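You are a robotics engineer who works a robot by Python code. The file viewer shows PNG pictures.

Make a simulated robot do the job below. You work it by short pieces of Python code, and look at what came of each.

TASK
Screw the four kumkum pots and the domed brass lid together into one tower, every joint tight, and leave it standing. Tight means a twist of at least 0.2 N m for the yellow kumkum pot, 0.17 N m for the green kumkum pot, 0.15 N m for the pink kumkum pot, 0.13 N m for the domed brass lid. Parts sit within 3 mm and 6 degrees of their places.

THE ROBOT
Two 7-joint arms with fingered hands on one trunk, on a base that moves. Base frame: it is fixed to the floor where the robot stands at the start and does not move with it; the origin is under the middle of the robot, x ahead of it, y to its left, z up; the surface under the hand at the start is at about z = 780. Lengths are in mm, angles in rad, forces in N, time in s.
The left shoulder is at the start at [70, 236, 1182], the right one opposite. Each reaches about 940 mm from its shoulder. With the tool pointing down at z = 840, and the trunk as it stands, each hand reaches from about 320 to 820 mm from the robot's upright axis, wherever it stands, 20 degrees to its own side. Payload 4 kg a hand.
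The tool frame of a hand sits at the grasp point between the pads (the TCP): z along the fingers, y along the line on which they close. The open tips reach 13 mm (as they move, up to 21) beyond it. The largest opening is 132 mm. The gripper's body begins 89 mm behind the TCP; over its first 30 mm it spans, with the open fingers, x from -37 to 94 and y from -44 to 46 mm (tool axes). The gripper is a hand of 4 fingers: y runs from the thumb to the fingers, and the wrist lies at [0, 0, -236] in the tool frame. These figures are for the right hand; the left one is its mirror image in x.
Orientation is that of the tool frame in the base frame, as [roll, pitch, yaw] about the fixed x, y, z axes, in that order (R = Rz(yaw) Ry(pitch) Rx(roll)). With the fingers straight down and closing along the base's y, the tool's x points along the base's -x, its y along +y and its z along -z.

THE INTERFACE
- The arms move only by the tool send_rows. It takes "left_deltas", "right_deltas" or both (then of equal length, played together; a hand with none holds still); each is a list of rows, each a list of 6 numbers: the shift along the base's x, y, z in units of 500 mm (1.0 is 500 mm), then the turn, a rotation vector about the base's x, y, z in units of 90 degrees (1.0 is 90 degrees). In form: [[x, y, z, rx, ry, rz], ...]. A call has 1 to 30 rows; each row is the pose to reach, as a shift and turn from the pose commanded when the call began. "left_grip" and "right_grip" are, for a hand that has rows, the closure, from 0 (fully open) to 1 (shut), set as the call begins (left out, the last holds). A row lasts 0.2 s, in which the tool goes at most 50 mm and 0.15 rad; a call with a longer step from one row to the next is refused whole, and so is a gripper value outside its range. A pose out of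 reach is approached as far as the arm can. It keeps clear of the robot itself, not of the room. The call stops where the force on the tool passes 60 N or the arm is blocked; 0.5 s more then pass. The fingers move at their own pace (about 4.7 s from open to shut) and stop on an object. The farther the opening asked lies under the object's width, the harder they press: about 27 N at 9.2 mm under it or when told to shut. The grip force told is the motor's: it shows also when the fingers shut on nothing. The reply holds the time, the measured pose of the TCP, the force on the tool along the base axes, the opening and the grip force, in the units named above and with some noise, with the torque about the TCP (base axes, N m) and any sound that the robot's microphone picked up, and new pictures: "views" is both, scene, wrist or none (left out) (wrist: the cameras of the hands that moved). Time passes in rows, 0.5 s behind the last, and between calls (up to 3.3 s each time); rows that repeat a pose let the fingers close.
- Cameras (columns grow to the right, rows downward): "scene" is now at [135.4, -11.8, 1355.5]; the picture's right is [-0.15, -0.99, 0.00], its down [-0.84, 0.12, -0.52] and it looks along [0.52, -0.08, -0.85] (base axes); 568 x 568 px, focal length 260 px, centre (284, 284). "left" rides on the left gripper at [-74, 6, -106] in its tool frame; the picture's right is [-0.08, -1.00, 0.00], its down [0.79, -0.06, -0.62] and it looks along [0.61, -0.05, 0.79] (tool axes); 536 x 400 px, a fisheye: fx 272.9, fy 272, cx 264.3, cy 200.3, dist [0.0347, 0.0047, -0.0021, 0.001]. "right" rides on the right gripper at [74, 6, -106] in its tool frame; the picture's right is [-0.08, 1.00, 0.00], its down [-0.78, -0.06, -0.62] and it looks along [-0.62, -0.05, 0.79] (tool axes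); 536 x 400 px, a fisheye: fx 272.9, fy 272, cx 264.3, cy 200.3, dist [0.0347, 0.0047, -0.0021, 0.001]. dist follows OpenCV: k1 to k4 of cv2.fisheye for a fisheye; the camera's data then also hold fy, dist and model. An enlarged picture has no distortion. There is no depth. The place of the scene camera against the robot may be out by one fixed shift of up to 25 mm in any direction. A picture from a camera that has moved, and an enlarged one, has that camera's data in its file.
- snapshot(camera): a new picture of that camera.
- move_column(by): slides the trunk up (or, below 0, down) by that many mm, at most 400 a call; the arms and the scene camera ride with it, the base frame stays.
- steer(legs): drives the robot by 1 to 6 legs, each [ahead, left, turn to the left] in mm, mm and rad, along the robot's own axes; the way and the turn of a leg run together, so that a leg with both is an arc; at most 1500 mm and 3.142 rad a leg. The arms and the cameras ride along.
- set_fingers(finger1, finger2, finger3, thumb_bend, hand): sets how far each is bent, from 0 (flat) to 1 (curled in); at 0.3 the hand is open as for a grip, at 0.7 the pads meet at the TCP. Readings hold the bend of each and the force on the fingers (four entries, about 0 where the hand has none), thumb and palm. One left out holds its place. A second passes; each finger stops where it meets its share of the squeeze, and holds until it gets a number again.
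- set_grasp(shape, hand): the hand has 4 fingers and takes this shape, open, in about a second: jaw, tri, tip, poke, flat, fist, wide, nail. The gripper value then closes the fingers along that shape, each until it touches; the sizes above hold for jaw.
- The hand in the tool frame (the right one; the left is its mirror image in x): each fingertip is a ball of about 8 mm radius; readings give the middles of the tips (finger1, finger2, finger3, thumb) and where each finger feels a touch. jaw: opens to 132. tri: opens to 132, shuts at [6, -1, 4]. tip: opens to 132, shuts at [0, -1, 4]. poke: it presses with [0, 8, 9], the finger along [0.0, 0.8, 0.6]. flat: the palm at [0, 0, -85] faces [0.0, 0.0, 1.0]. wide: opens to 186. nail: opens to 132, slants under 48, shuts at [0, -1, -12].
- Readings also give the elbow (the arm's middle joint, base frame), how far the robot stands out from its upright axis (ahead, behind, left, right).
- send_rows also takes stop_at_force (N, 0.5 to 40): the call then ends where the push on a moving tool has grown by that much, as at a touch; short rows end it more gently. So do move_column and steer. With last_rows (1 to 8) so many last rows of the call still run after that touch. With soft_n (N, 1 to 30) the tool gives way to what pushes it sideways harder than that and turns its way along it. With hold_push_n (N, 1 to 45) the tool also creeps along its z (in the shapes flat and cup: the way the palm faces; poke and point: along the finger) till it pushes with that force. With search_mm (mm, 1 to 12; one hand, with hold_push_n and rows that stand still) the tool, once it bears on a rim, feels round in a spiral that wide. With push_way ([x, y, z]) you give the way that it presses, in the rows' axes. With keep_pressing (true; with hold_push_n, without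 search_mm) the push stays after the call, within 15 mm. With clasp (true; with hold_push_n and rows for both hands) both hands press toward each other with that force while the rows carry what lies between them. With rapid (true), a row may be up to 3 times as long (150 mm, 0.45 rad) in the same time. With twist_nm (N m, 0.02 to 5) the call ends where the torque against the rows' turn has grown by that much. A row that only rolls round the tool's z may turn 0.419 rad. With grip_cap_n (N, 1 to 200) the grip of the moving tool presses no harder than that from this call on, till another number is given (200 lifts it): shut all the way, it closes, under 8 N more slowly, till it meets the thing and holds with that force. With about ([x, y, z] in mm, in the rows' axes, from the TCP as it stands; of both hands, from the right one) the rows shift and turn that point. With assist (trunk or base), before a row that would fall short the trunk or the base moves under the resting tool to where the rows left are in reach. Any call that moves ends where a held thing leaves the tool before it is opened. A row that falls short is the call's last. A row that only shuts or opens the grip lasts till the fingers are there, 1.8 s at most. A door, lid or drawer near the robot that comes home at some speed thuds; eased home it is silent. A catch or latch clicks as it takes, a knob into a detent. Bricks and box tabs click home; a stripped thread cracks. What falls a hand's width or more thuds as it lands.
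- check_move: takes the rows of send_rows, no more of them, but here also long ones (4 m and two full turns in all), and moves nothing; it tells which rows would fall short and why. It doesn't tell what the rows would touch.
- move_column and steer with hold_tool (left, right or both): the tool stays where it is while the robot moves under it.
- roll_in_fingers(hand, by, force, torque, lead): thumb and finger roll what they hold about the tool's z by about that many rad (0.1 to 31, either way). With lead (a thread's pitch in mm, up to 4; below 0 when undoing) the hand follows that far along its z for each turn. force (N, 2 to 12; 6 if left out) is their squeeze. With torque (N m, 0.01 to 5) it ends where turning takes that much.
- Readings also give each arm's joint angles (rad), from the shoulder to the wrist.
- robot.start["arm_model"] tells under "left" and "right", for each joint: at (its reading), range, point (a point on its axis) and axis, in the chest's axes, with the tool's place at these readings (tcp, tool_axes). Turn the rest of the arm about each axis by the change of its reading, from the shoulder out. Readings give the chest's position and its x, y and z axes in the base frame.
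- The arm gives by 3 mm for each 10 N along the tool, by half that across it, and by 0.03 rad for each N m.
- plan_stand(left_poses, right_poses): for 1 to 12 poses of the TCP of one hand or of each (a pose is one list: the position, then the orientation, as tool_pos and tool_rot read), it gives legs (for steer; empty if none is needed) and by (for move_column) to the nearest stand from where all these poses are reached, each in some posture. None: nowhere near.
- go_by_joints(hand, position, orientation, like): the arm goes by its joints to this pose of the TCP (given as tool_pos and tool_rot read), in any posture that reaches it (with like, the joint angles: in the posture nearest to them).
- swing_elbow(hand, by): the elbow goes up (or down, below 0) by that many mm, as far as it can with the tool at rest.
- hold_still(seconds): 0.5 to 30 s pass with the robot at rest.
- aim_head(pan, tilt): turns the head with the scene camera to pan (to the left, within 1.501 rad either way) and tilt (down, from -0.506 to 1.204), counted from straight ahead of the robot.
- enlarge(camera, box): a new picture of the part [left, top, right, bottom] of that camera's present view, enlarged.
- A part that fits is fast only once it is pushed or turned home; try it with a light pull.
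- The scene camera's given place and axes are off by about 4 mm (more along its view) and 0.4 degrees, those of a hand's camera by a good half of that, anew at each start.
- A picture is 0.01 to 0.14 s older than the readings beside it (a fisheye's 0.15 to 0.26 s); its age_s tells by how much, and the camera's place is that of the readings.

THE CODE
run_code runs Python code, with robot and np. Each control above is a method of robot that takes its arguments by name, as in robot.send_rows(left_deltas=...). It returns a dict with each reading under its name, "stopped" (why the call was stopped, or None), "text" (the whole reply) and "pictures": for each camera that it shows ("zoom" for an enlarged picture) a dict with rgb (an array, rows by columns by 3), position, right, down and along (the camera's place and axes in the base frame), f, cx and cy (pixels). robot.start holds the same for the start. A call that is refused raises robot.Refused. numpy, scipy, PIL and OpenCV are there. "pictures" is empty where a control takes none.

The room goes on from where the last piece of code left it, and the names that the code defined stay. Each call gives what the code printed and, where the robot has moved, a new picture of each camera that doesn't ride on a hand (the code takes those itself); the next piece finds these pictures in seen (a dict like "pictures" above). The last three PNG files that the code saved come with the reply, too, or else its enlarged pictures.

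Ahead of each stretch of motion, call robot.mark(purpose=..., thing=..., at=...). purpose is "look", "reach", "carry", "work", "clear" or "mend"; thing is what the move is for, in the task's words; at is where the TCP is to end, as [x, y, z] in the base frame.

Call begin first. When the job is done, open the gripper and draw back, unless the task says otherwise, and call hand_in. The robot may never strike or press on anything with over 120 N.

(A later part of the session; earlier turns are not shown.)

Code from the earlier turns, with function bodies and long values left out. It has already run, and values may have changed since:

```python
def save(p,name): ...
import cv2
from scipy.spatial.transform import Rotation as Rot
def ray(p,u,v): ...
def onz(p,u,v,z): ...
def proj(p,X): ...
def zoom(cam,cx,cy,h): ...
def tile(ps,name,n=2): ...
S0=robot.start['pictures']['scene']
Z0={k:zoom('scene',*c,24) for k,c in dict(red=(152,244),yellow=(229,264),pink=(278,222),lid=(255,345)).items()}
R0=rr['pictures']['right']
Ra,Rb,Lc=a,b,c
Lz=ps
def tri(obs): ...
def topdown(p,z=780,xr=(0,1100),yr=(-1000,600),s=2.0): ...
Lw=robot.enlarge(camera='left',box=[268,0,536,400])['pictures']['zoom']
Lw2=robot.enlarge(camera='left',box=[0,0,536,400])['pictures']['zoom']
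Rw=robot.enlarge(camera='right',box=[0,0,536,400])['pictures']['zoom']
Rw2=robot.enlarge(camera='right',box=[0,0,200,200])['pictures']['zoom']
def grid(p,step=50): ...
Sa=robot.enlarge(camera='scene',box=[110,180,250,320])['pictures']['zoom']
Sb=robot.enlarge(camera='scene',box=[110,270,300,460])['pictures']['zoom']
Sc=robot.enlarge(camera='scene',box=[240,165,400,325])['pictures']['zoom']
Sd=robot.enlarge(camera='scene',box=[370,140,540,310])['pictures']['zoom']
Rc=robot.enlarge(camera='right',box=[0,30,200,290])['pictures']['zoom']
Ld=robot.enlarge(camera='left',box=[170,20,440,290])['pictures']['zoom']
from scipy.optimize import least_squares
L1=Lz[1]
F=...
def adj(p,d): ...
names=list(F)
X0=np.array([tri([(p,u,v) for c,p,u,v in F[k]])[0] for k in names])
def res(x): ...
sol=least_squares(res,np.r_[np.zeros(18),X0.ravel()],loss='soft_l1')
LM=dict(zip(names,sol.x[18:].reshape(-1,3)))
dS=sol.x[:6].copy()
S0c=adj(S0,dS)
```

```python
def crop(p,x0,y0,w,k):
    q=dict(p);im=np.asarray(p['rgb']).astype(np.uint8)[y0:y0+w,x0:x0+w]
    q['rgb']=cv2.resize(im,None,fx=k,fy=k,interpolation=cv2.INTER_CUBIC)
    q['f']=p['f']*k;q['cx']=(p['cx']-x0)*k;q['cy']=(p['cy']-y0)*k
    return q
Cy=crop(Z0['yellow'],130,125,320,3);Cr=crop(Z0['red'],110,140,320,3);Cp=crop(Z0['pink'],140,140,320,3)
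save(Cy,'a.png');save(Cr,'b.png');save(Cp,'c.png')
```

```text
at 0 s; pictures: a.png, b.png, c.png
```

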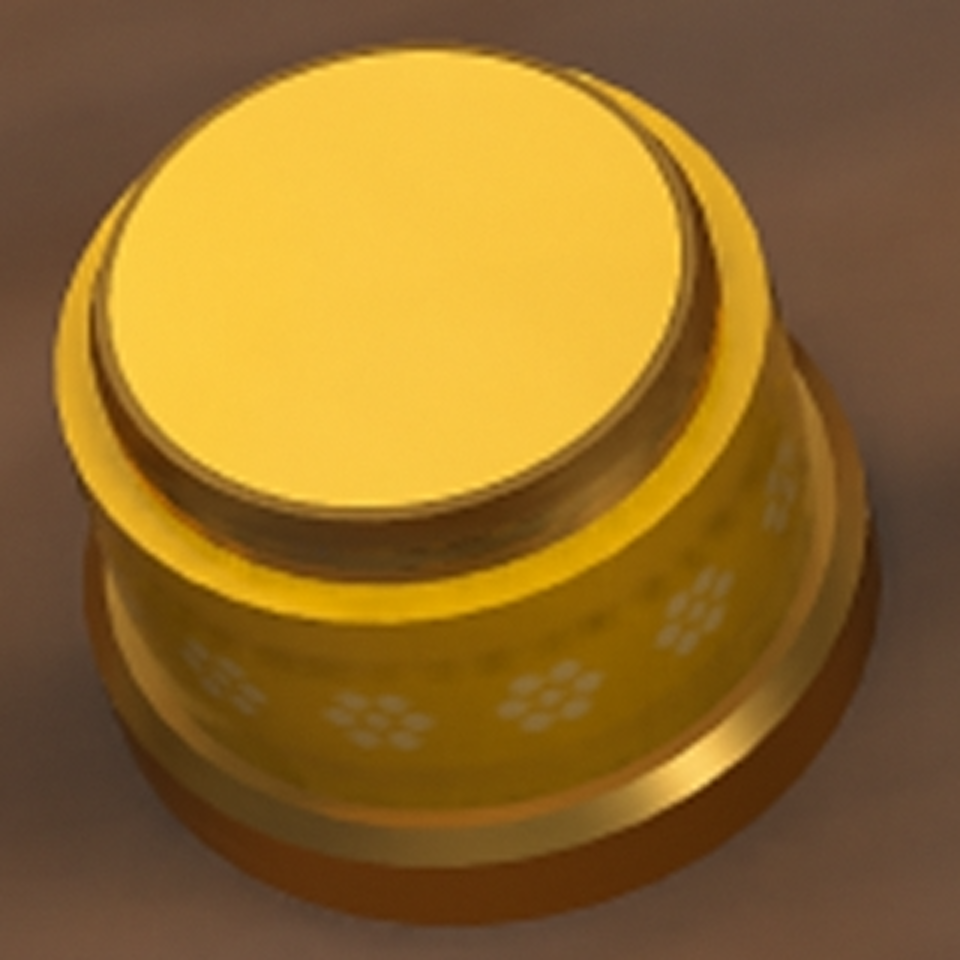

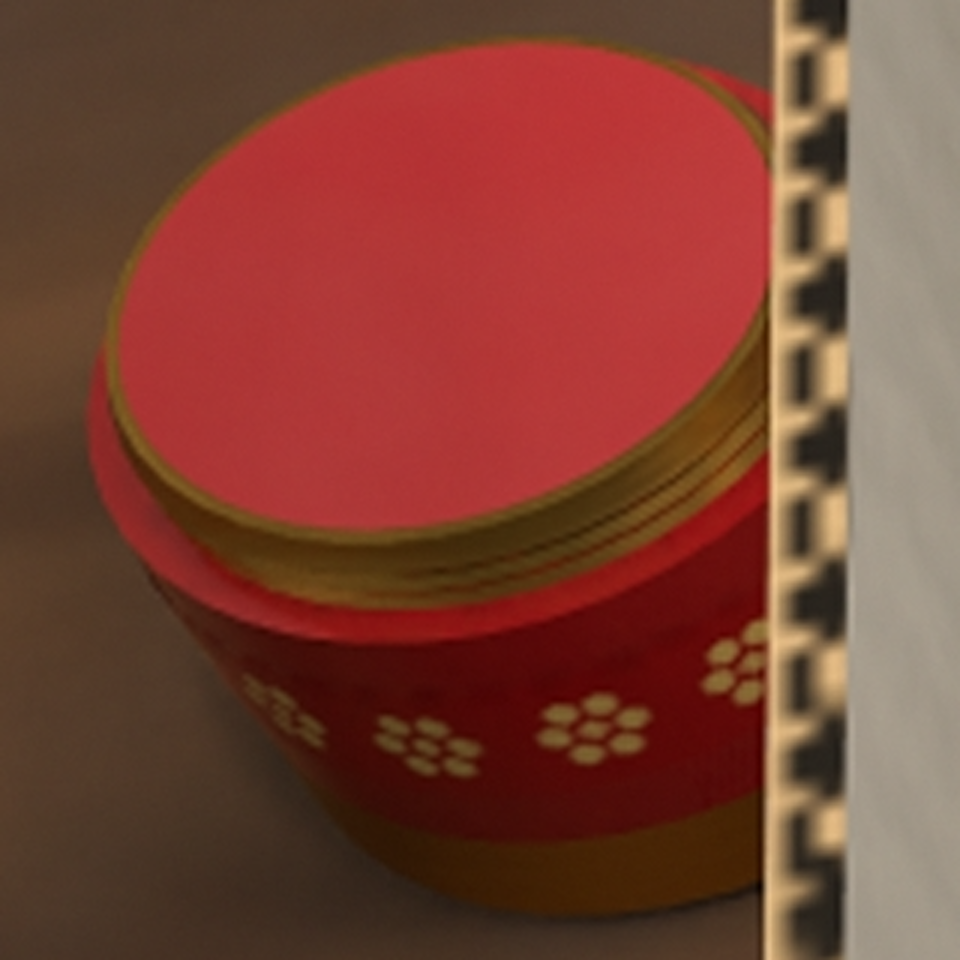

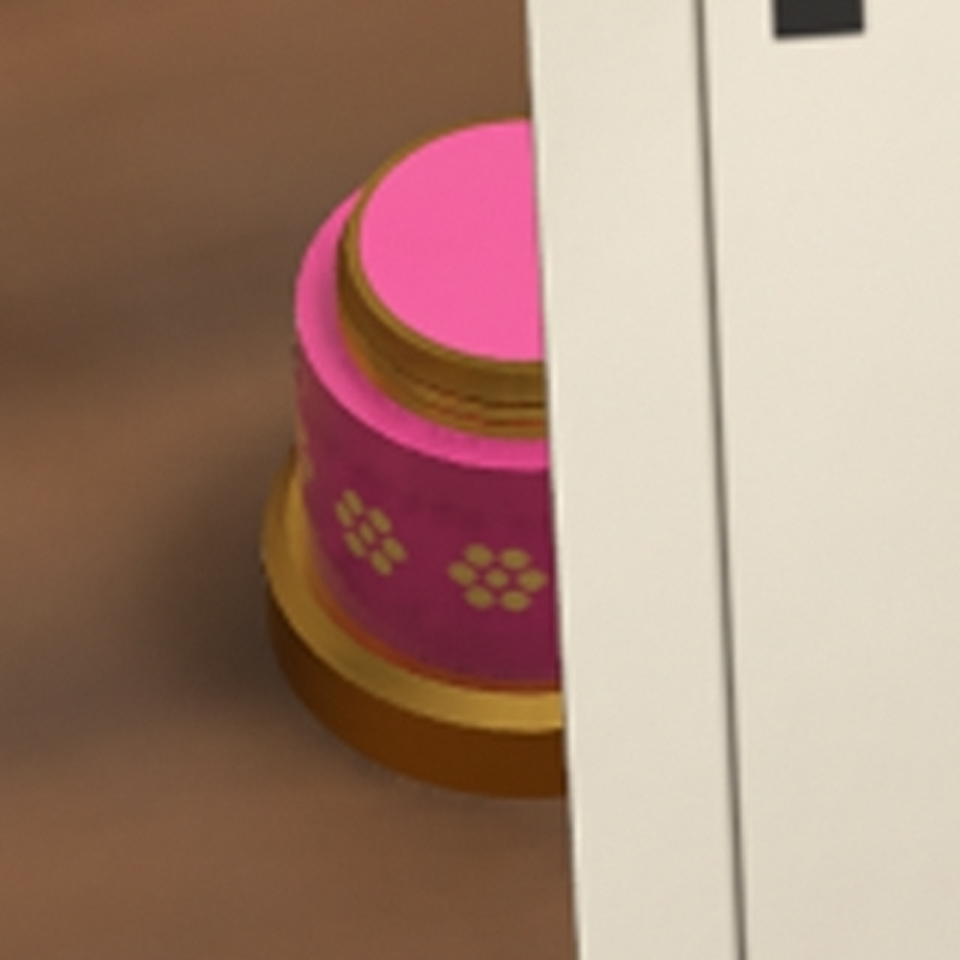

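```python
def fitpot(p,circ,z0=780,c0=None):
    keys=list(circ)
    def r_(x):
        o=[]
        for i,k in enumerate(keys):
            r=x[2+2*i];z=x[3+2*i]
            for u,v in circ[k]:
                P=onz(p,u,v,z0+z);o.append(np.hypot(*(P[:2]-x[:2]))-r)
        o.append(x[3]*10)
        return o
    c=onz(p,*np.mean(circ[keys[-1]],0),z0+40)[:2]
    x0=np.r_[c,np.ravel([[25,40*i/(len(keys)-1)] for i in range(len(keys))])]
    s=least_squares(r_,x0)
    print('centre',s.x[:2].round(1),'rms',np.std(s.fun).round(2))
    for i,k in enumerate(keys): print('  ',k,'d=%.1f z=%.1f'%(2*s.x[2+2*i],s.x[3+2*i]))
    return s.x
fy=fitpot(adj(Cy,dS),dict(bot=[(130,750),(200,840),(300,902),(440,927),(600,900),(740,820),(840,710),(882,580)],
 sk=[(85,600),(130,730),(250,830),(420,868),(600,830),(750,740),(850,600),(868,510)],
 sh=[(55,380),(90,495),(200,590),(370,623),(560,580),(700,470),(770,310),(730,180),(620,90),(90,260)],
 top=[(98,310),(150,435),(260,505),(370,520),(520,485),(640,390),(697,250),(640,125),(540,58),(430,42),(280,75),(160,165)]))
fr=fitpot(adj(Cr,dS),dict(bot=[(345,835),(420,885),(500,908),(600,917),(700,905),(760,888)],
 sh=[(87,420),(110,515),(180,590),(280,632),(400,645),(540,622),(660,575),(765,505),(720,70),(765,93)],
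 top=[(105,350),(135,450),(230,520),(370,545),(520,515),(660,440),(765,320),(740,110),(650,55),(530,37),(380,62),(240,135),(140,245)]))
fp=fitpot(adj(Cp,dS),dict(bot=[(272,635),(310,710),(400,775),(500,797),(560,796)],
 sk=[(260,545),(290,630),(380,700),(500,730),(560,728)],
 sh=[(295,300),(320,375),(400,445),(500,470),(545,470),(320,232)],
 top=[(347,245),(380,320),(450,365),(535,374),(375,178),(440,128),(520,114)]))
Cl=crop(Z0['lid'],170,170,240,4);save(Cl,'a.png')
```

```text
centre [548.   65.7] rms 0.26
   bot d=57.8 z=0.0
   sk d=57.7 z=7.9
   sh d=50.7 z=33.3
   top d=42.1 z=39.9
centre [637.6 265.4] rms 0.14
   bot d=56.9 z=0.0
   sh d=57.8 z=33.6
   top d=49.1 z=40.1
centre [674.1 -88.2] rms 0.13
   bot d=43.3 z=0.0
   sk d=44.6 z=8.6
   sh d=36.9 z=34.0
   top d=28.8 z=40.4
at 0 s; pictures: a.png
```

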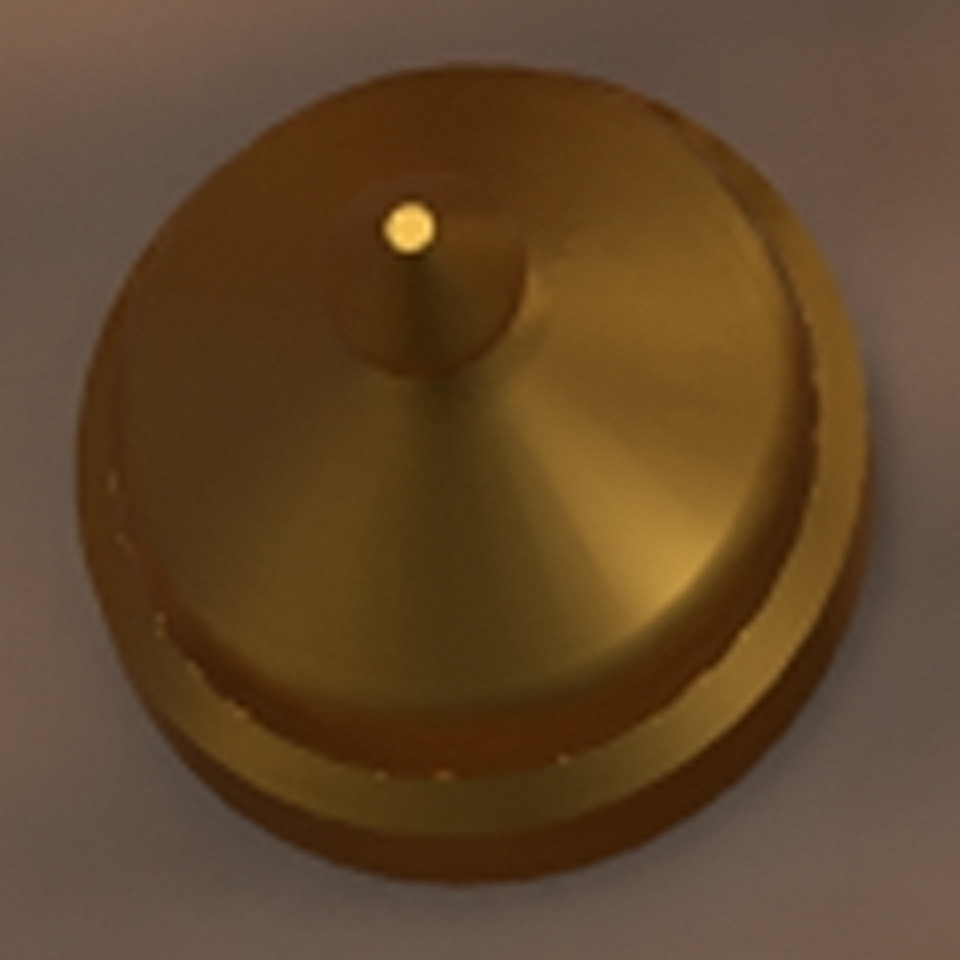

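```python
fl=fitpot(adj(Cl,dS),dict(bot=[(150,700),(220,798),(330,865),(460,885),(600,860),(730,785),(830,660),(876,510)],
 sk=[(77,470),(110,620),(200,745),(320,818),(450,838),(600,805),(740,715),(840,570),(866,430),(830,280),(760,175),(100,340)],
 b0=[(112,480),(160,625),(240,710),(380,775),(445,777),(563,759),(745,637),(817,490),(815,380)],
 b1=[(125,400),(150,550),(250,665),(430,720),(600,685),(730,570),(795,400),(740,200),(640,105),(480,63),(300,110),(170,230)],
 fin=[(328,290),(355,352),(425,378),(495,345),(527,275),(430,172)],
 tip=[(385,228),(410,254),(436,228),(410,202)]))
u,v=proj(R0,[327,17,795])[0]
a=robot.enlarge(camera='right',box=[int(u-20),0,int(u+20),30])['pictures']['zoom']
b=robot.enlarge(camera='scene',box=[310,0,540,230])['pictures']['zoom']
c=robot.enlarge(camera='scene',box=[0,60,200,260])['pictures']['zoom']
d=robot.enlarge(camera='scene',box=[0,240,240,480])['pictures']['zoom']
tile([a,b,c,d],'a.png');Sh=b;Sl=c;Sleft=d
AM=robot.start['arm_model']
def fk(h,q):
    m=AM[h];Rm=np.eye(3);t=np.zeros(3);pts=[];axs=[]
    for i in range(7):
        p=np.array(m['point'][i]);a=np.array(m['axis'][i]);a=a/np.linalg.norm(a)
        pts.append(Rm@p+t);axs.append(Rm@a)
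        th=q[i]-m['at'][i];K=np.array([[0,-a[2],a[1]],[a[2],0,-a[0]],[-a[1],a[0],0]])
        Ri=np.eye(3)+np.sin(th)*K+(1-np.cos(th))*K@K
        t=Rm@(p-Ri@p)+t;Rm=Rm@Ri
    return Rm@np.array(m['tcp'])+t,Rm@np.array(m['tool_axes']).T,np.array(pts),np.array(axs)
for h in('left','right'):
    p,Rm,pts,_=fk(h,robot.start[h+'_joint angles']);C=np.array(robot.start['chest axes']).T
    print(C@p+robot.start['chest position'],C@Rm,(C@pts.T).T+robot.start['chest position'])
    print(fk(h,np.zeros(7)))
```

```text
centre [325.4  16.5] rms 0.11
   bot d=36.3 z=0.0
   sk d=36.6 z=8.2
   b0 d=32.9 z=10.6
   b1 d=31.1 z=16.4
   fin d=9.3 z=32.0
   tip d=2.3 z=38.4
[ 456.8322  242.4409 1081.0737] [[-1.     -0.0009  0.0035]
 [-0.0009  1.     -0.0006]
 [-0.0035 -0.0006 -1.    ]] [[  70.2014  162.5001 1182.4744]
 [  70.2015  235.7001 1182.4598]
 [ 117.6387  306.8014 1242.1499]
 [ 251.9621  452.498  1386.5544]
 [ 414.5359  222.2521 1380.8563]
 [ 456.0346  242.6094 1317.3758]
 [ 456.2642  242.5702 1262.3753]]
(array([  69.5176,  235.7856, -941.8938]), array([[-0.    ,  1.    ,  0.0032],
       [ 1.    ,  0.    ,  0.0002],
       [ 0.0002,  0.0032, -1.    ]]), array([[  66.6   ,  162.1   ,    0.5   ],
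       [  66.5909,  235.3   ,    0.5261],
       [  66.9013,  235.374 , -103.7257],
       [  99.0438,  235.4656, -346.8089],
       [  68.5325,  235.5668, -627.0672],
       [  68.821 ,  235.6386, -705.5923],
       [  68.9644,  235.6725, -760.593 ]]), array([[ 0.    , -1.    , -0.0002],
       [ 1.    ,  0.    ,  0.0029],
       [-0.0029, -0.0003,  1.    ],
       [ 0.0001, -1.    , -0.0003],
       [ 1.    ,  0.0001,  0.0031],
       [ 0.    , -1.    , -0.0003],
       [-0.0032, -0.0002,  1.    ]]))
[ 428.6251 -222.473  1077.5202] [[-1.     -0.0018  0.0041]
 [-0.0018  1.     -0.0017]
 [-0.0041 -0.0017 -1.    ]] [[  70.2012 -161.9999 1182.4393]
 [  70.2012 -235.2999 1182.454 ]
 [ 100.8414 -293.2248 1263.5177]
 [ 198.7909 -411.8244 1454.3621]
 [ 375.617  -208.7129 1371.0359]
 [ 427.6886 -222.034  1313.8232]
 [ 427.8807 -222.1896 1258.8226]]
(array([  69.2906, -235.5711, -941.8788]), array([[-0.    ,  1.    ,  0.0029],
       [ 1.    ,  0.    ,  0.0001],
       [ 0.0001,  0.0029, -1.    ]]), array([[  66.6   , -162.4   ,    0.4   ],
       [  66.5948, -235.7   ,    0.3991],
       [  66.9261, -235.7192, -103.8375],
       [  98.9862, -235.6887, -346.8465],
       [  68.3963, -235.6695, -627.0766],
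       [  68.5634, -235.6752, -705.5757],
       [  68.741 , -235.5999, -760.5763]]), array([[ 0.    , -1.    , -0.0002],
       [-1.    , -0.    , -0.0029],
       [ 0.0029,  0.0001, -1.    ],
       [-0.    , -1.    , -0.0001],
       [-1.    ,  0.    , -0.0028],
       [-0.    , -1.    , -0.0001],
       [ 0.0029,  0.0001, -1.    ]]))
at 0 s; pictures: a.png
```

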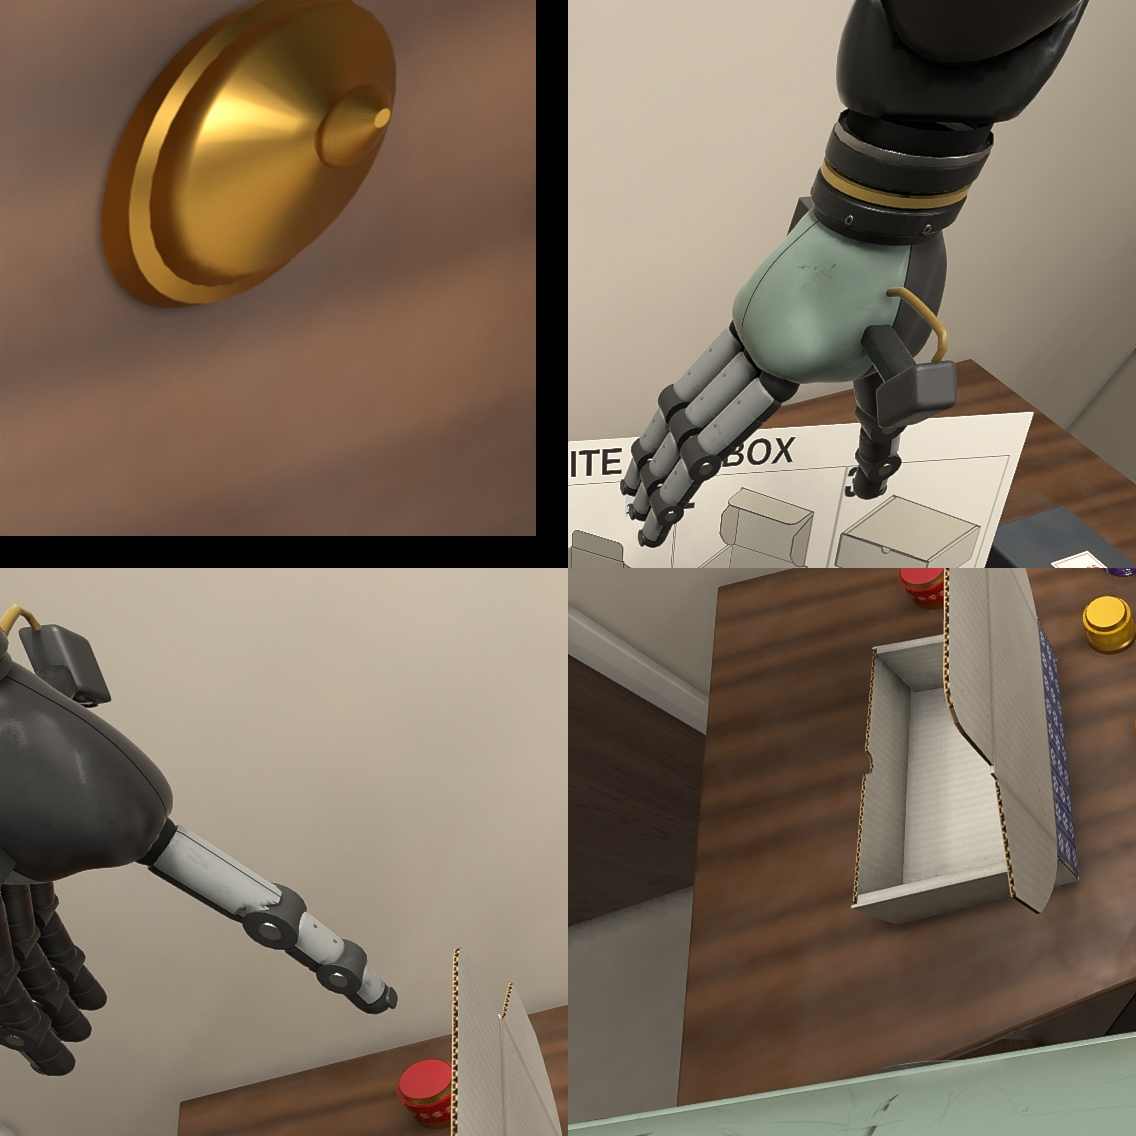

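```python
P=adj(Sleft,dS)
print('skirting floor',onz(P,0,658-568,0).round(),onz(P,705-568,737-568,0).round())
print('left cam',onz(Lz[3],0,662-536,0).round(),onz(Lz[3],828-536,778-536,0).round())
print('table corner',onz(P,718-568,588-568,780).round(),onz(Lz[3],761-536,629-536,780).round(), 'near corner',onz(Lz[3],961-536,1061-536,780).round())
print('front edge',onz(Ra,0,215,780).round(),onz(Ra,440,0,780).round())
a=robot.enlarge(camera='right',box=[200,0,536,120])['pictures']['zoom']
b=robot.enlarge(camera='left',box=[240,190,420,370])['pictures']['zoom']
c=robot.enlarge(camera='left',box=[0,150,200,400])['pictures']['zoom']
d=robot.enlarge(camera='left',box=[336,150,536,400])['pictures']['zoom']
tile([a,b,c,d],'a.png');Q=[a,b,c,d]
```

```text
skirting floor [1234. 1572.    0.] [ 948. 1155.    0.]
left cam [ 850. 1709.    0.] [679. 981.   0.]
table corner [677. 520. 780.] [677. 516. 780.] near corner [123. 398. 780.]
front edge [ 266. -252.  780.] [182. 125. 780.]
at 0 s; pictures: a.png
```

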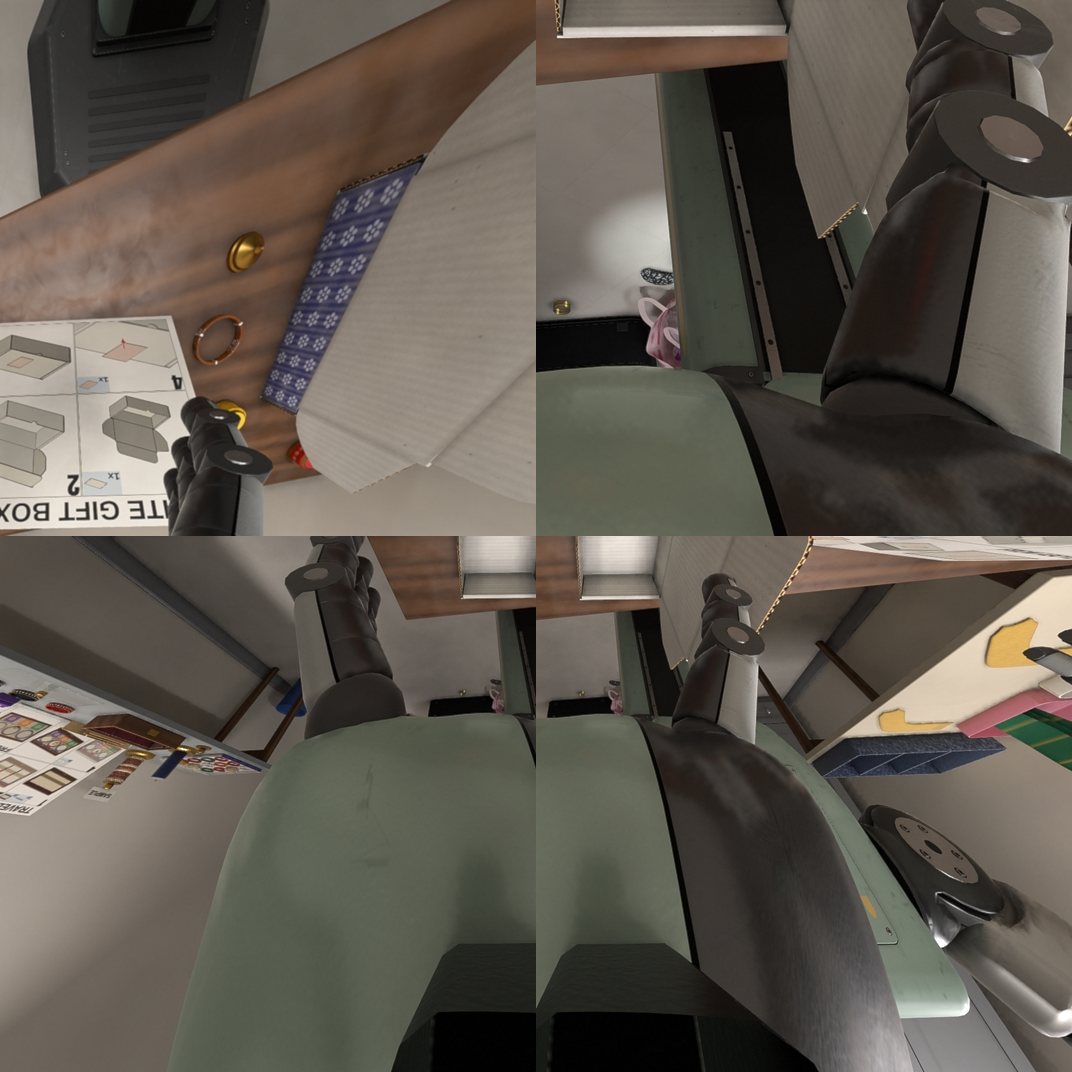

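```python
print('wall floor',onz(P,0,925-568,0).round(),onz(P,693-568,887-568,0).round(), onz(Lz[3],720-536,835-536,0).round(),onz(Lz[3],842-536,812-536,0).round())
print('left table',onz(Q[2],0,647-536,780).round(),onz(Q[2],268,768-536,780).round(),'leg',onz(Q[2],276,669-536,0).round())
print('right table',onz(Q[3],1055-536,575-536,780).round(),onz(Q[3],810-536,762-536,780).round(),onz(Rw2,672-536,907-536,780).round())
for z in(150,200,250,300):
    print(z,'col',onz(Q[0],105,37,z).round(),onz(Q[0],188,27,z).round(),'base',onz(Q[0],28,35,z).round(),onz(Q[0],255,30,z).round(),onz(Q[0],40,195,z).round(), onz(adj(Sb,dS),970-568,408,z).round(), onz(S0c,299,402,z).round())
for uv in[(705,70),(735,200),(765,370),(662,75),(680,360),(835,240),(850,290)]:
    d=ray(Q[1],*uv);o=Q[1]['position'];print(uv,[(o+d*(y-o[1])/d[1]).round() for y in(80,50,-50)])
# chest front top edge
for z in (1250,1270,1290):print(onz(S0c,0,477,z).round(),onz(S0c,567,385,z).round())
```

```text
wall floor [ 542. 1303.    0.] [ 585. 1075.    0.] [ 491. 1468.    0.] [594. 970.   0.]
left table [ -78. 1563.  780.] [-1199.  1371.   780.] leg [-1409.  1955.     0.]
right table [ 350. -756.  780.] [ -874. -1067.   780.] [ 349. -758.  780.]
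150 col [-114.  -85.  150.] [-110.  104.  150.] base [-130. -264.  150.] [-94. 259. 150.] [ 108. -270.  150.] [286. 122. 150.] [ 270. -107.  150.]
200 col [-91. -92. 200.] [-87.  89. 200.] base [-106. -262.  200.] [-73. 236. 200.] [ 120. -268.  200.] [280. 117. 200.] [ 264. -103.  200.]
250 col [-68. -98. 250.] [-65.  73. 250.] base [ -83. -259.  250.] [-51. 213. 250.] [ 132. -265.  250.] [273. 111. 250.] [259. -99. 250.]
300 col [ -45. -105.  300.] [-42.  58. 300.] base [ -59. -257.  300.] [-29. 190. 300.] [ 144. -262.  300.] [267. 105. 300.] [253. -95. 300.]
(705, 70) [array([ 438.,   80., 1064.]), array([ 421.,   50., 1043.]), array([364., -50., 971.])]
(735, 200) [array([ 419.,   80., 1090.]), array([ 399.,   50., 1073.]), array([ 331.,  -50., 1017.])]
(765, 370) [array([ 396.,   80., 1118.]), array([ 371.,   50., 1107.]), array([ 290.,  -50., 1068.])]
(662, 75) [array([ 430.,   80., 1057.]), array([ 411.,   50., 1034.]), array([350., -50., 959.])]
(680, 360) [array([ 378.,   80., 1108.]), array([ 351.,   50., 1095.]), array([ 259.,  -50., 1050.])]
(835, 240) [array([ 429.,   80., 1107.]), array([ 410.,   50., 1093.]), array([ 348.,  -50., 1047.])]
(850, 290) [array([ 423.,   80., 1115.]), array([ 404.,   50., 1102.]), array([ 338.,  -50., 1061.])]
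[ 138.   69. 1250.] [ 137. -120. 1250.]
[ 137.   51. 1270.] [ 136.  -99. 1270.]
[ 136.   34. 1290.] [ 136.  -77. 1290.]
at 0 s; pictures: none, as the robot has not moved
```

```python
dL=sol.x[6:12].copy();dR=sol.x[12:18].copy()
t1=np.array([677,518.]);t2=np.array([979,-867.]);e=(t1-t2)/np.linalg.norm(t1-t2);nW=np.array([e[1],-e[0]]);print(nW,np.degrees(np.arctan2(nW[1],nW[0])),t1@nW, np.array([637.6,265.4])@nW)
a=robot.enlarge(camera='scene',box=[0,230,90,320])['pictures']['zoom']
b=robot.enlarge(camera='left',box=[30,0,130,70])['pictures']['zoom']
tile([a,b,Lz[3],Lw],'a.png');Wa,Wb=a,b
```

```text
[0.977 0.213] 12.300835805245676 771.814872962058 679.5043239720363
at 0 s; pictures: a.png
```

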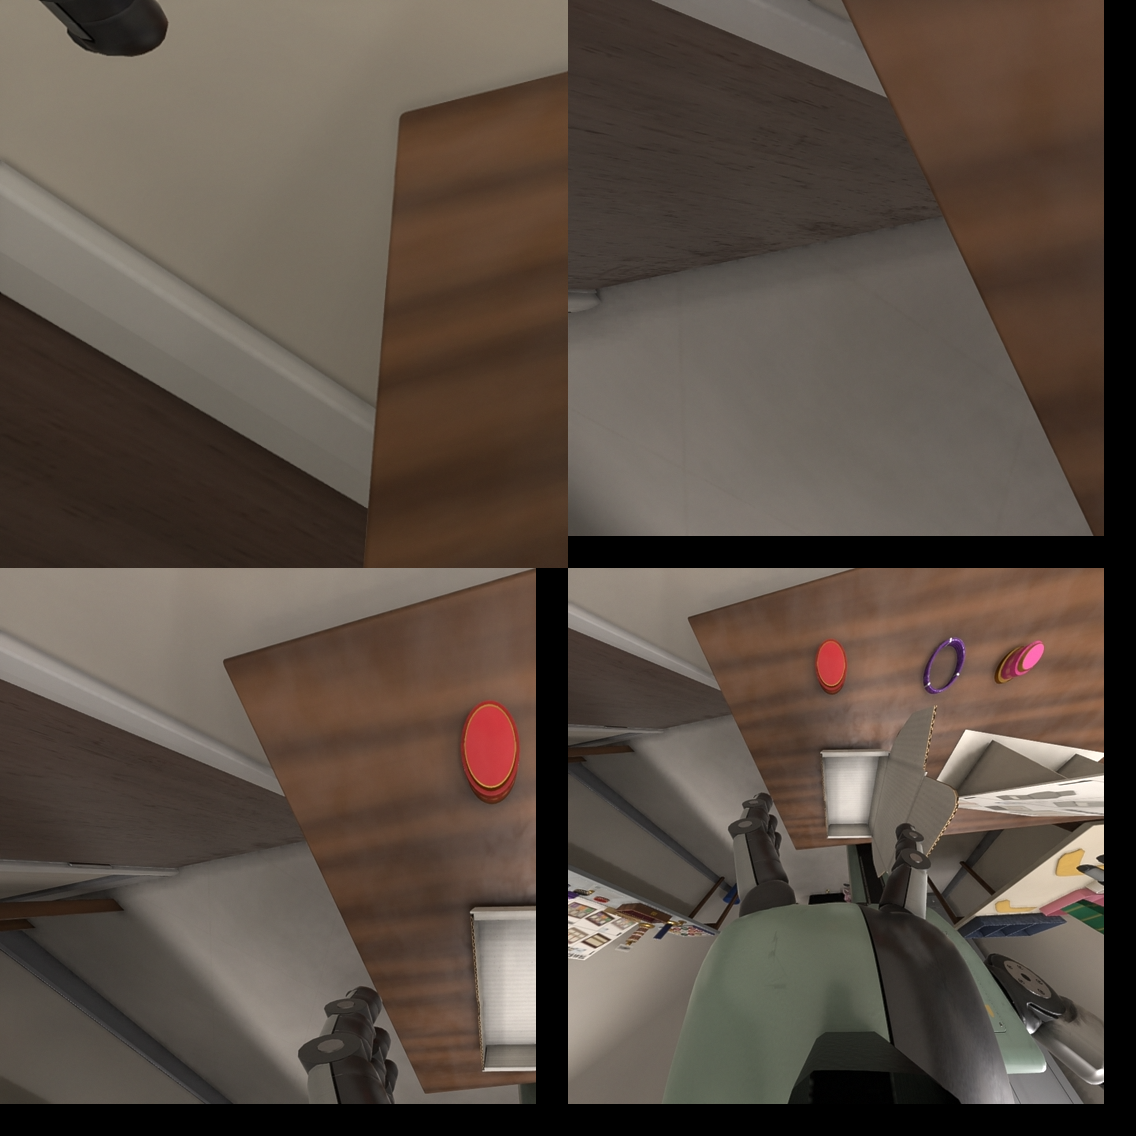

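```python
def vline(obs):
    A=[];b=[]
    for p,u,v in obs:
        d=ray(p,u,v)[:2];d/=np.linalg.norm(d);n=np.array([-d[1],d[0]]);A.append(n);b.append(n@p['position'][:2])
    return np.linalg.lstsq(np.array(A),np.array(b),rcond=None)[0]
A_=adj(Wa,dS);B_=adj(Lz[3],dL);C_=adj(Wb,dL)
w=vline([(A_,0,160),(A_,376,408),(B_,0,630-568),(B_,273,771-568)]);print(w,w@nW)
w=vline([(A_,0,292),(A_,368,508),(C_,655-568,0),(C_,888-568,98)]);print(w,w@nW)
print(onz(C_,600-568,288,0)[:2]@nW,onz(C_,940-568,217,0)[:2]@nW)
# tuck flap's top edge: planes through both cameras
def plane(p,a,b):
    n=np.cross(ray(p,*a),ray(p,*b));n/=np.linalg.norm(n);return n,n@p['position']
n1,c1=plane(adj(Sa,dS),(204,150),(202,400));n2,c2=plane(adj(L1,dL),(262,980-536),(215,1068-536))
for x in(300,400,500): print(np.linalg.solve(np.array([n1,n2,[1,0,0]]),[c1,c2,x]))
# camera housing on the right hand, in tool axes
def TR(r,h): return np.array(r[h+'_tool_pos']),Rot.from_euler('xyz',r[h+'_tool_rot']).as_matrix()
p,Rm=TR(robot.start,'right');Pq=adj(Sh,dS)
for uv in[(880,428),(955,405),(953,362),(893,372),(876,398)]:
    d=Rm.T@ray(Pq,uv[0]-568,uv[1]);o=Rm.T@(Pq['position']-p)
    print(uv,[(o+d*(y-o[1])/d[1]).round() for y in(-10,22)])
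p,Rm=TR(robot.start,'left');Pq=adj(Sl,dS)
for uv in[(110,698),(105,680),(72,618),(22,625),(75,700)]:
    d=Rm.T@ray(Pq,uv[0],uv[1]-568);o=Rm.T@(Pq['position']-p)
    print(uv,[(o+d*(y-o[1])/d[1]).round() for y in(-10,22)])
for h,Pq in(('right',adj(Sh,dS)),('left',adj(Sl,dS))):
    p,Rm=TR(robot.start,h);print(proj(Pq,(Rm@np.array(robot.start[h+'_fingertips']).T).T+p))
```

```text
[664.5986 668.0166] 791.6584177100552
[646.5698 716.4682] 784.365900045369
795.6598836063632 797.0857602167578
[ 300.      103.0064 1084.5743]
[ 400.      114.792  1078.4083]
[ 500.      126.5776 1072.2422]
(880, 428) [array([ 57., -10., -82.]), array([  93.,   22., -111.])]
(955, 405) [array([  88.,  -10., -115.]), array([ 119.,   22., -138.])]
(953, 362) [array([  75.,  -10., -125.]), array([ 108.,   22., -147.])]
(893, 372) [array([  46.,  -10., -103.]), array([  84.,   22., -129.])]
(876, 398) [array([ 45., -10., -90.]), array([  82.,   22., -117.])]
(110, 698) [array([ -72.,  -10., -107.]), array([-123.,   22.,  -86.])]
(105, 680) [array([ -77.,  -10., -112.]), array([-128.,   22.,  -92.])]
(72, 618) [array([ -84.,  -10., -132.]), array([-136.,   22., -114.])]
(22, 625) [array([ -52.,  -10., -141.]), array([-101.,   22., -125.])]
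(75, 700) [array([ -50.,  -10., -116.]), array([-98.,  22., -96.])]
[[ 83.2375 533.0345]
 [ 73.2088 505.8625]
 [ 64.8629 482.2745]
 [300.4258 482.1257]]
[[ 78.1708 423.1288]
 [ 62.2407 454.1604]
 [ 43.5297 489.3069]
 [368.7426 423.5525]]
at 0 s; pictures: none, as the robot has not moved
```

```python
def Rz(a): return Rot.from_euler('z',a).as_matrix()
def Rdown(camdeg): # right hand pointing down, tool x (camera side) toward this heading
    a=np.radians(camdeg);x=np.array([np.cos(a),np.sin(a),0]);z=np.array([0,0,-1.]);return np.c_[x,np.cross(z,x),z]
def Rside(head,alpha,roll):
    h,a=np.radians([head,alpha]);z=np.array([np.cos(h)*np.cos(a),np.sin(h)*np.cos(a),-np.sin(a)]);y=np.array([-np.sin(h),np.cos(h),0]);x=np.cross(y,z)
    return np.c_[x,y,z]@Rz(np.radians(roll))
# obstacle point cloud
def quad(a,b,c,d,s=8):
    a,b,c,d=map(lambda v:np.array(v,float),(a,b,c,d))
    n=int(max(np.linalg.norm(b-a),np.linalg.norm(c-d))/s)+2;m=int(max(np.linalg.norm(d-a),np.linalg.norm(c-b))/s)+2
    u,v=np.meshgrid(np.linspace(0,1,n),np.linspace(0,1,m));u=u.ravel()[:,None];v=v.ravel()[:,None]
    return (1-v)*((1-u)*a+u*b)+v*((1-u)*d+u*c)
OB=[quad((388,-62,780),(369,-482,780),(514,-484,1048),(532,-66,1048)),
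 quad((392,-150,783),(565,-153,783),(520,-152,1020),(519,-152,1020)),quad((380,-395,783),(553,-400,783),(508,-400,1020),(507,-400,1020)),
 quad((283,104,780),(516,126,780),(512,126,1005),(283,103,1005)),
 quad((285,103,1005),(508,126,1005),(503,126,1078),(290,103,1078)),
 quad((516,126,860),(560,131,870),(577,133,978),(510,126,1005)),
 quad((283,104,860),(240,100,870),(225,99,978),(283,103,1005)),
 quad((516,126,780),(507,282,780),(507,282,858),(516,126,858)),quad((266,259,780),(507,282,780),(507,282,858),(266,259,858)),quad((266,259,780),(283,104,780),(283,104,858),(266,259,858))]
th=np.linspace(0,2*np.pi,40)
for c in((659.5,45),(423.5,13)): OB.append(np.c_[c[0]+36*np.cos(th),c[1]+36*np.sin(th),np.full(40,796)])
from scipy.spatial import cKDTree
OBP=np.vstack(OB);KD=cKDTree(OBP)
def envd(S):
    d=KD.query(S[:,:3])[0]
    return np.minimum(d,792-S[:,:2]@nW)-S[:,3]
def finger_pts(y):  # tip middle at y -> spheres (y,z,r)
    L=103;z=np.interp(y,[8,35,74,102],[5,12,5,-13]);b=np.array([26,-84.]);t=np.array([y,z]);e=(t-b)/np.linalg.norm(t-b);n=np.array([e[1],-e[0]])
    bul=np.interp(y,[8,74,102],[20,7,0])
    return [(*(b+(t-b)*s+n*bul*4*s*(1-s)),r) for s,r in((0,11),(.17,11),(.33,11),(.5,12),(.63,11),(.78,11),(.9,9),(1,8))]
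def hand_sph(h,gap=80,ys=None):
    S=[];ys=ys or [gap/2+8]*4
    for x,y,sg in((23,ys[0],1),(0,ys[1],1),(-23,ys[2],1),(0,ys[3],-1)):
        S+=[(x,sg*a,b,r) for a,b,r in finger_pts(y)]
    for x in(-18,18):
        for y in(-24,0,24):
            for z in(-103,-125): S.append((x,y,z,22))
    S+=[(0,0,-140,42),(0,0,-165,40),(0,0,-190,42),(0,0,-236,52)]
    for y in(-3,15): S+=[(82,y,-107,8),(70,y,-116,8),(88,y,-118,8),(78,y,-127,8)]
    S+=[(55,6,-122,12),(62,6,-142,8)]
    S=np.array(S,float)
    if h=='left':S[:,0]*=-1
    return S
def place(S,p,Rm): return np.c_[S[:,:3]@Rm.T+p,S[:,3]]
def arm_sph(pts):
    S=[]
    for a,b,r,n in((pts[2],pts[3],52,5),(pts[3],pts[4],48,7),(pts[4],pts[5],48,3)):
        S+=[(*(a+(b-a)*s),r) for s in np.linspace(0,1,n)]
    return np.array(S)
def ik(h,p,Rm,q0,st,it=60,mask=None):
    B=Rz(st[2]);o=np.array([st[0],st[1],st[3]]);p=B.T@(np.array(p)-o);Rm=B.T@Rm
    lo,hi=np.array(AM[h]['range']).T;q=np.array(q0,float)
    for i in range(it):
        P,Rc,pts,ax=fk(h,q);e=np.r_[(p-P)/300,Rot.from_matrix(Rm@Rc.T).as_rotvec()]
        if np.linalg.norm(e)<5e-4:break
        J=np.vstack([np.cross(ax,P-pts).T/300,ax.T])
        w=np.ones(7) if mask is None else np.array(mask,float)
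        for k in range(2):
            Jw=J*w;dq=Jw.T@np.linalg.solve(Jw@Jw.T+2e-3*np.eye(6),e)
            bad=((q<=lo+1e-6)&(dq<0))|((q>=hi-1e-6)&(dq>0))
            if not bad.any():break
            w[bad]=0
        dq*=min(1,0.4/np.abs(dq).max());q=np.clip(q+dq,lo,hi)
    return q,np.linalg.norm(e),pts@B.T+o
qR0=np.array(robot.start['right_joint angles']);qL0=np.array(robot.start['left_joint angles'])
def scan(h,p,Rm,st,q0,free7=True,n=13):
    out=[];lo,hi=np.array(AM[h]['range']).T
    keep=AM[h]['range'][6]
    if free7: AM[h]['range'][6]=[-9,9]
    for j3 in np.linspace(-2.4,2.4,n):
        q=np.array(q0,float);q[2]=j3
        q,e,pts=ik(h,p,Rm,q,st,it=40,mask=[1,1,0,1,1,1,1])
        if e<3e-3:
            out.append((min((q-lo)[:6].min(),(hi-q)[:6].min()),envd(arm_sph(pts)).min(),q,pts))
    AM[h]['range'][6]=keep
    return out
RED=np.array([637.6,265.4]);YEL=np.array([548,65.7]);PNK=np.array([674.1,-88.2]);LID=np.array([325.4,16.5])
import time;t0=time.time()
for st in[(40,200,0.2,1182),(40,200,0.2,1300),(80,150,0.2,1250),(80,100,0.4,1250),(80,200,0,1250)]:
    print(st)
    for nm,h,p,Rm in[('hold','left',[*RED,803],Rside(-55,14,6)),('tower','right',[*RED,850],Rdown(270)),('top','right',[*RED,940],Rdown(270)),('yel','right',[*YEL,816],Rdown(270)),('pink','right',[*PNK,816],Rdown(270)),('lid','right',[*LID,803],Rdown(270)),('g?','right',[700,-300,816],Rdown(270))]:
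        o=scan(h,p,Rm,st,[1.0,1.0,0,1.2,0,0,0])
        if o:
            b=max(o,key=lambda t:min(t[0]*150,t[1]));print('  ',nm,len(o),'lim %.2f clr %.0f'%b[:2],b[2].round(2),b[3][3].round())
        else: print('  ',nm,'none')
print(time.time()-t0)
```

```text
(40, 200, 0.2, 1182)
   hold 8 lim 0.88 clr 123 [ 0.5   0.48 -0.8   1.5  -0.55  0.11  2.04] [199. 615. 913.]
   tower 2 lim 0.22 clr 65 [ 1.76  0.15 -2.    1.26 -1.25  0.31 -0.25] [ 493.   28. 1237.]
   top 2 lim 0.17 clr 65 [ 2.16  0.03 -2.4   1.41 -0.85  0.7   0.01] [ 446.   52. 1356.]
   yel 2 lim 0.22 clr 26 [ 1.76  0.78 -2.    1.95 -1.25  0.01 -0.23] [ 456. -186. 1219.]
   pink 5 lim 0.19 clr 74 [ 1.72  0.9  -2.    1.41 -1.28  0.14 -0.87] [ 435. -221. 1205.]
   lid none
   g? 6 lim 0.18 clr 74 [1.63 0.4  2.   0.78 1.28 0.36 0.55] [ 487. -116. 1189.]
(40, 200, 0.2, 1300)
   hold 10 lim 0.85 clr 123 [ 0.78  0.45 -1.6   1.14  0.15  0.42  2.38] [ 259.  610. 1069.]
   tower 3 lim 0.31 clr 64 [ 1.52  0.1  -2.    1.08 -1.16  0.15 -0.35] [ 494.   44. 1270.]
   top 2 lim 0.24 clr 64 [ 1.71  0.14 -2.    1.23 -1.23  0.26 -0.27] [ 496.   31. 1335.]
   yel 3 lim 0.37 clr 26 [ 1.47  0.73 -2.    1.77 -1.1  -0.16 -0.36] [ 464. -169. 1261.]
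   pink 7 lim 0.40 clr 94 [ 1.47  0.82 -2.    1.24 -1.07  0.09 -0.92] [ 448. -198. 1261.]
   lid 3 lim 0.14 clr 42 [ 1.19  0.98 -2.    2.37 -1.16 -0.67 -0.08] [ 399. -246. 1209.]
   g? 5 lim 0.35 clr 85 [ 1.31  0.77 -2.    0.42 -1.12  0.45 -1.57] [ 448. -183. 1220.]
(80, 150, 0.2, 1250)
   hold 8 lim 0.97 clr 123 [ 0.81  0.7  -1.6   1.46  0.13  0.34  2.39] [ 261.  632. 1054.]
   tower 3 lim 0.28 clr 65 [ 1.63  0.03 -2.    1.22 -1.19  0.2  -0.16] [ 530.   19. 1259.]
   top 2 lim 0.24 clr 64 [ 1.83  0.05 -2.    1.31 -1.23  0.35 -0.1 ] [ 523.   11. 1327.]
   yel 3 lim 0.29 clr 26 [ 1.58  0.64 -2.    1.95 -1.17 -0.14 -0.1 ] [ 518. -191. 1242.]
   pink 5 lim 0.31 clr 95 [ 1.59  0.87 -2.    1.54 -1.16  0.02 -0.7 ] [ 482. -262. 1242.]
   lid none
   g? 8 lim 0.31 clr 93 [ 1.55  1.08 -2.    1.14 -1.16  0.17 -1.27] [ 436. -317. 1234.]
(80, 100, 0.4, 1250)
   hold 8 lim 0.91 clr 123 [ 0.89  0.51 -1.6   1.24 -0.04  0.52  2.35] [ 223.  569. 1050.]
   tower 3 lim 0.28 clr 64 [ 1.64  0.19 -2.    1.31 -1.18  0.17 -0.03] [ 567.    8. 1262.]
   top 2 lim 0.22 clr 64 [ 1.83  0.21 -2.    1.41 -1.24  0.31  0.02] [ 561.   -1. 1327.]
   yel 3 lim 0.28 clr 26 [ 1.57  0.78 -2.    2.05 -1.19 -0.19  0.06] [ 566. -193. 1239.]
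   pink 7 lim 0.30 clr 95 [ 1.59  1.1  -2.    1.72 -1.17 -0.05 -0.57] [ 517. -294. 1242.]
   lid none
   g? 9 lim 0.32 clr 124 [1.59 0.26 2.   1.41 1.14 0.08 0.29] [ 581.  -69. 1243.]
(80, 200, 0, 1250)
   hold 8 lim 0.89 clr 123 [ 0.23  0.72 -0.8   1.62 -0.24  0.2   2.05] [233. 647. 987.]
   tower 2 lim 0.26 clr 64 [ 1.61 -0.14 -2.    1.08 -1.2   0.24 -0.31] [ 487.   40. 1253.]
   top 2 lim 0.24 clr 65 [ 1.82 -0.12 -2.    1.2  -1.23  0.4  -0.24] [ 481.   32. 1323.]
   yel 3 lim 0.31 clr 26 [ 1.59  0.5  -2.    1.83 -1.16 -0.08 -0.27] [ 465. -178. 1245.]
   pink 4 lim 0.31 clr 87 [ 1.57  0.62 -2.    1.31 -1.16  0.11 -0.86] [ 445. -215. 1239.]
   lid 2 lim 0.03 clr 41 [ 1.35  0.72 -2.    2.49 -1.34 -0.55  0.16] [ 416. -245. 1179.]
   g? 12 lim 0.26 clr 80 [ 1.48  0.67 -2.    0.67 -1.2   0.33 -1.5 ] [ 433. -230. 1212.]
3.8118817806243896
at 0 s; pictures: none, as the robot has not moved
```

```python
a=robot.enlarge(camera='scene',box=[420,270,568,418])['pictures']['zoom']
b=robot.enlarge(camera='scene',box=[215,350,345,480])['pictures']['zoom']
c=robot.enlarge(camera='right',box=[150,0,400,60])['pictures']['zoom']
d=robot.enlarge(camera='left',box=[140,150,360,300])['pictures']['zoom']
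tile([a,b,c,d],'a.png');Q2=[a,b,c,d]
```

```text
at 0 s; pictures: a.png
```

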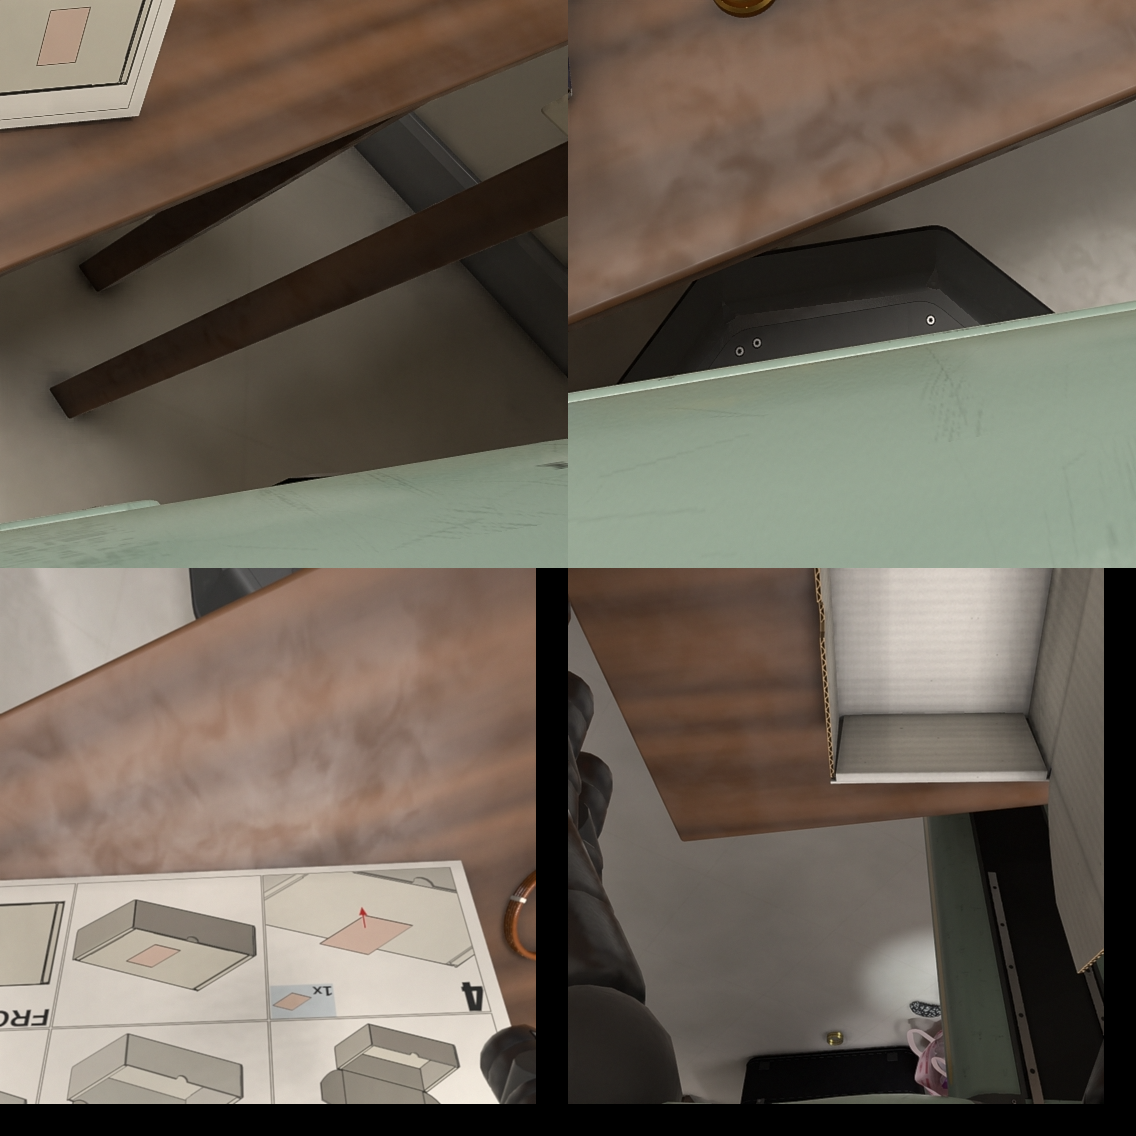

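```python
P=adj(Q2[0],dS)
for uv in[(80,266),(97,292),(50,389),(69,418)]:
    w=onz(P,*uv,0)[:2];print(w.round(),w@nW,w@e)
print('table n range',np.array([123,398])@nW,t1@nW,'e range',t2@e,t1@e)
P=adj(Q2[1],dS)
for z in (60,150): print([onz(P,u-568,v,z).round() for u,v in[(940,226),(1055,313),(617,384),(693,282)]])
for z in (60,150): print([onz(Q[0],u,v,z).round() for u,v in[(28,35),(40,195),(255,30),(250,100)]])
```

```text
[ 483. -929.] 274.4137038513291 -1010.2283234702188
[ 445. -935.] 235.30296274542542 -1008.209745146252
[ 330. -813.] 149.5266709962273 -864.5091796035996
[ 292. -821.] 110.45759363066936 -864.5551095270152
table n range 204.96798971374045 771.814872962058 e range -1055.6665202016034 361.8767771971039
[array([ 281., -119.,   60.]), array([ 185., -219.,   60.]), array([186., 218.,  60.]), array([265., 139.,  60.])]
[array([ 270., -112.,  150.]), array([ 182., -205.,  150.]), array([183., 201., 150.]), array([256., 128., 150.])]
[array([-173., -268.,   60.]), array([  86., -275.,   60.]), array([-134.,  301.,   60.]), array([-35., 331.,  60.])]
[array([-130., -264.,  150.]), array([ 108., -270.,  150.]), array([-94., 259., 150.]), array([ -4., 287., 150.])]
at 0 s; pictures: none, as the robot has not moved
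```

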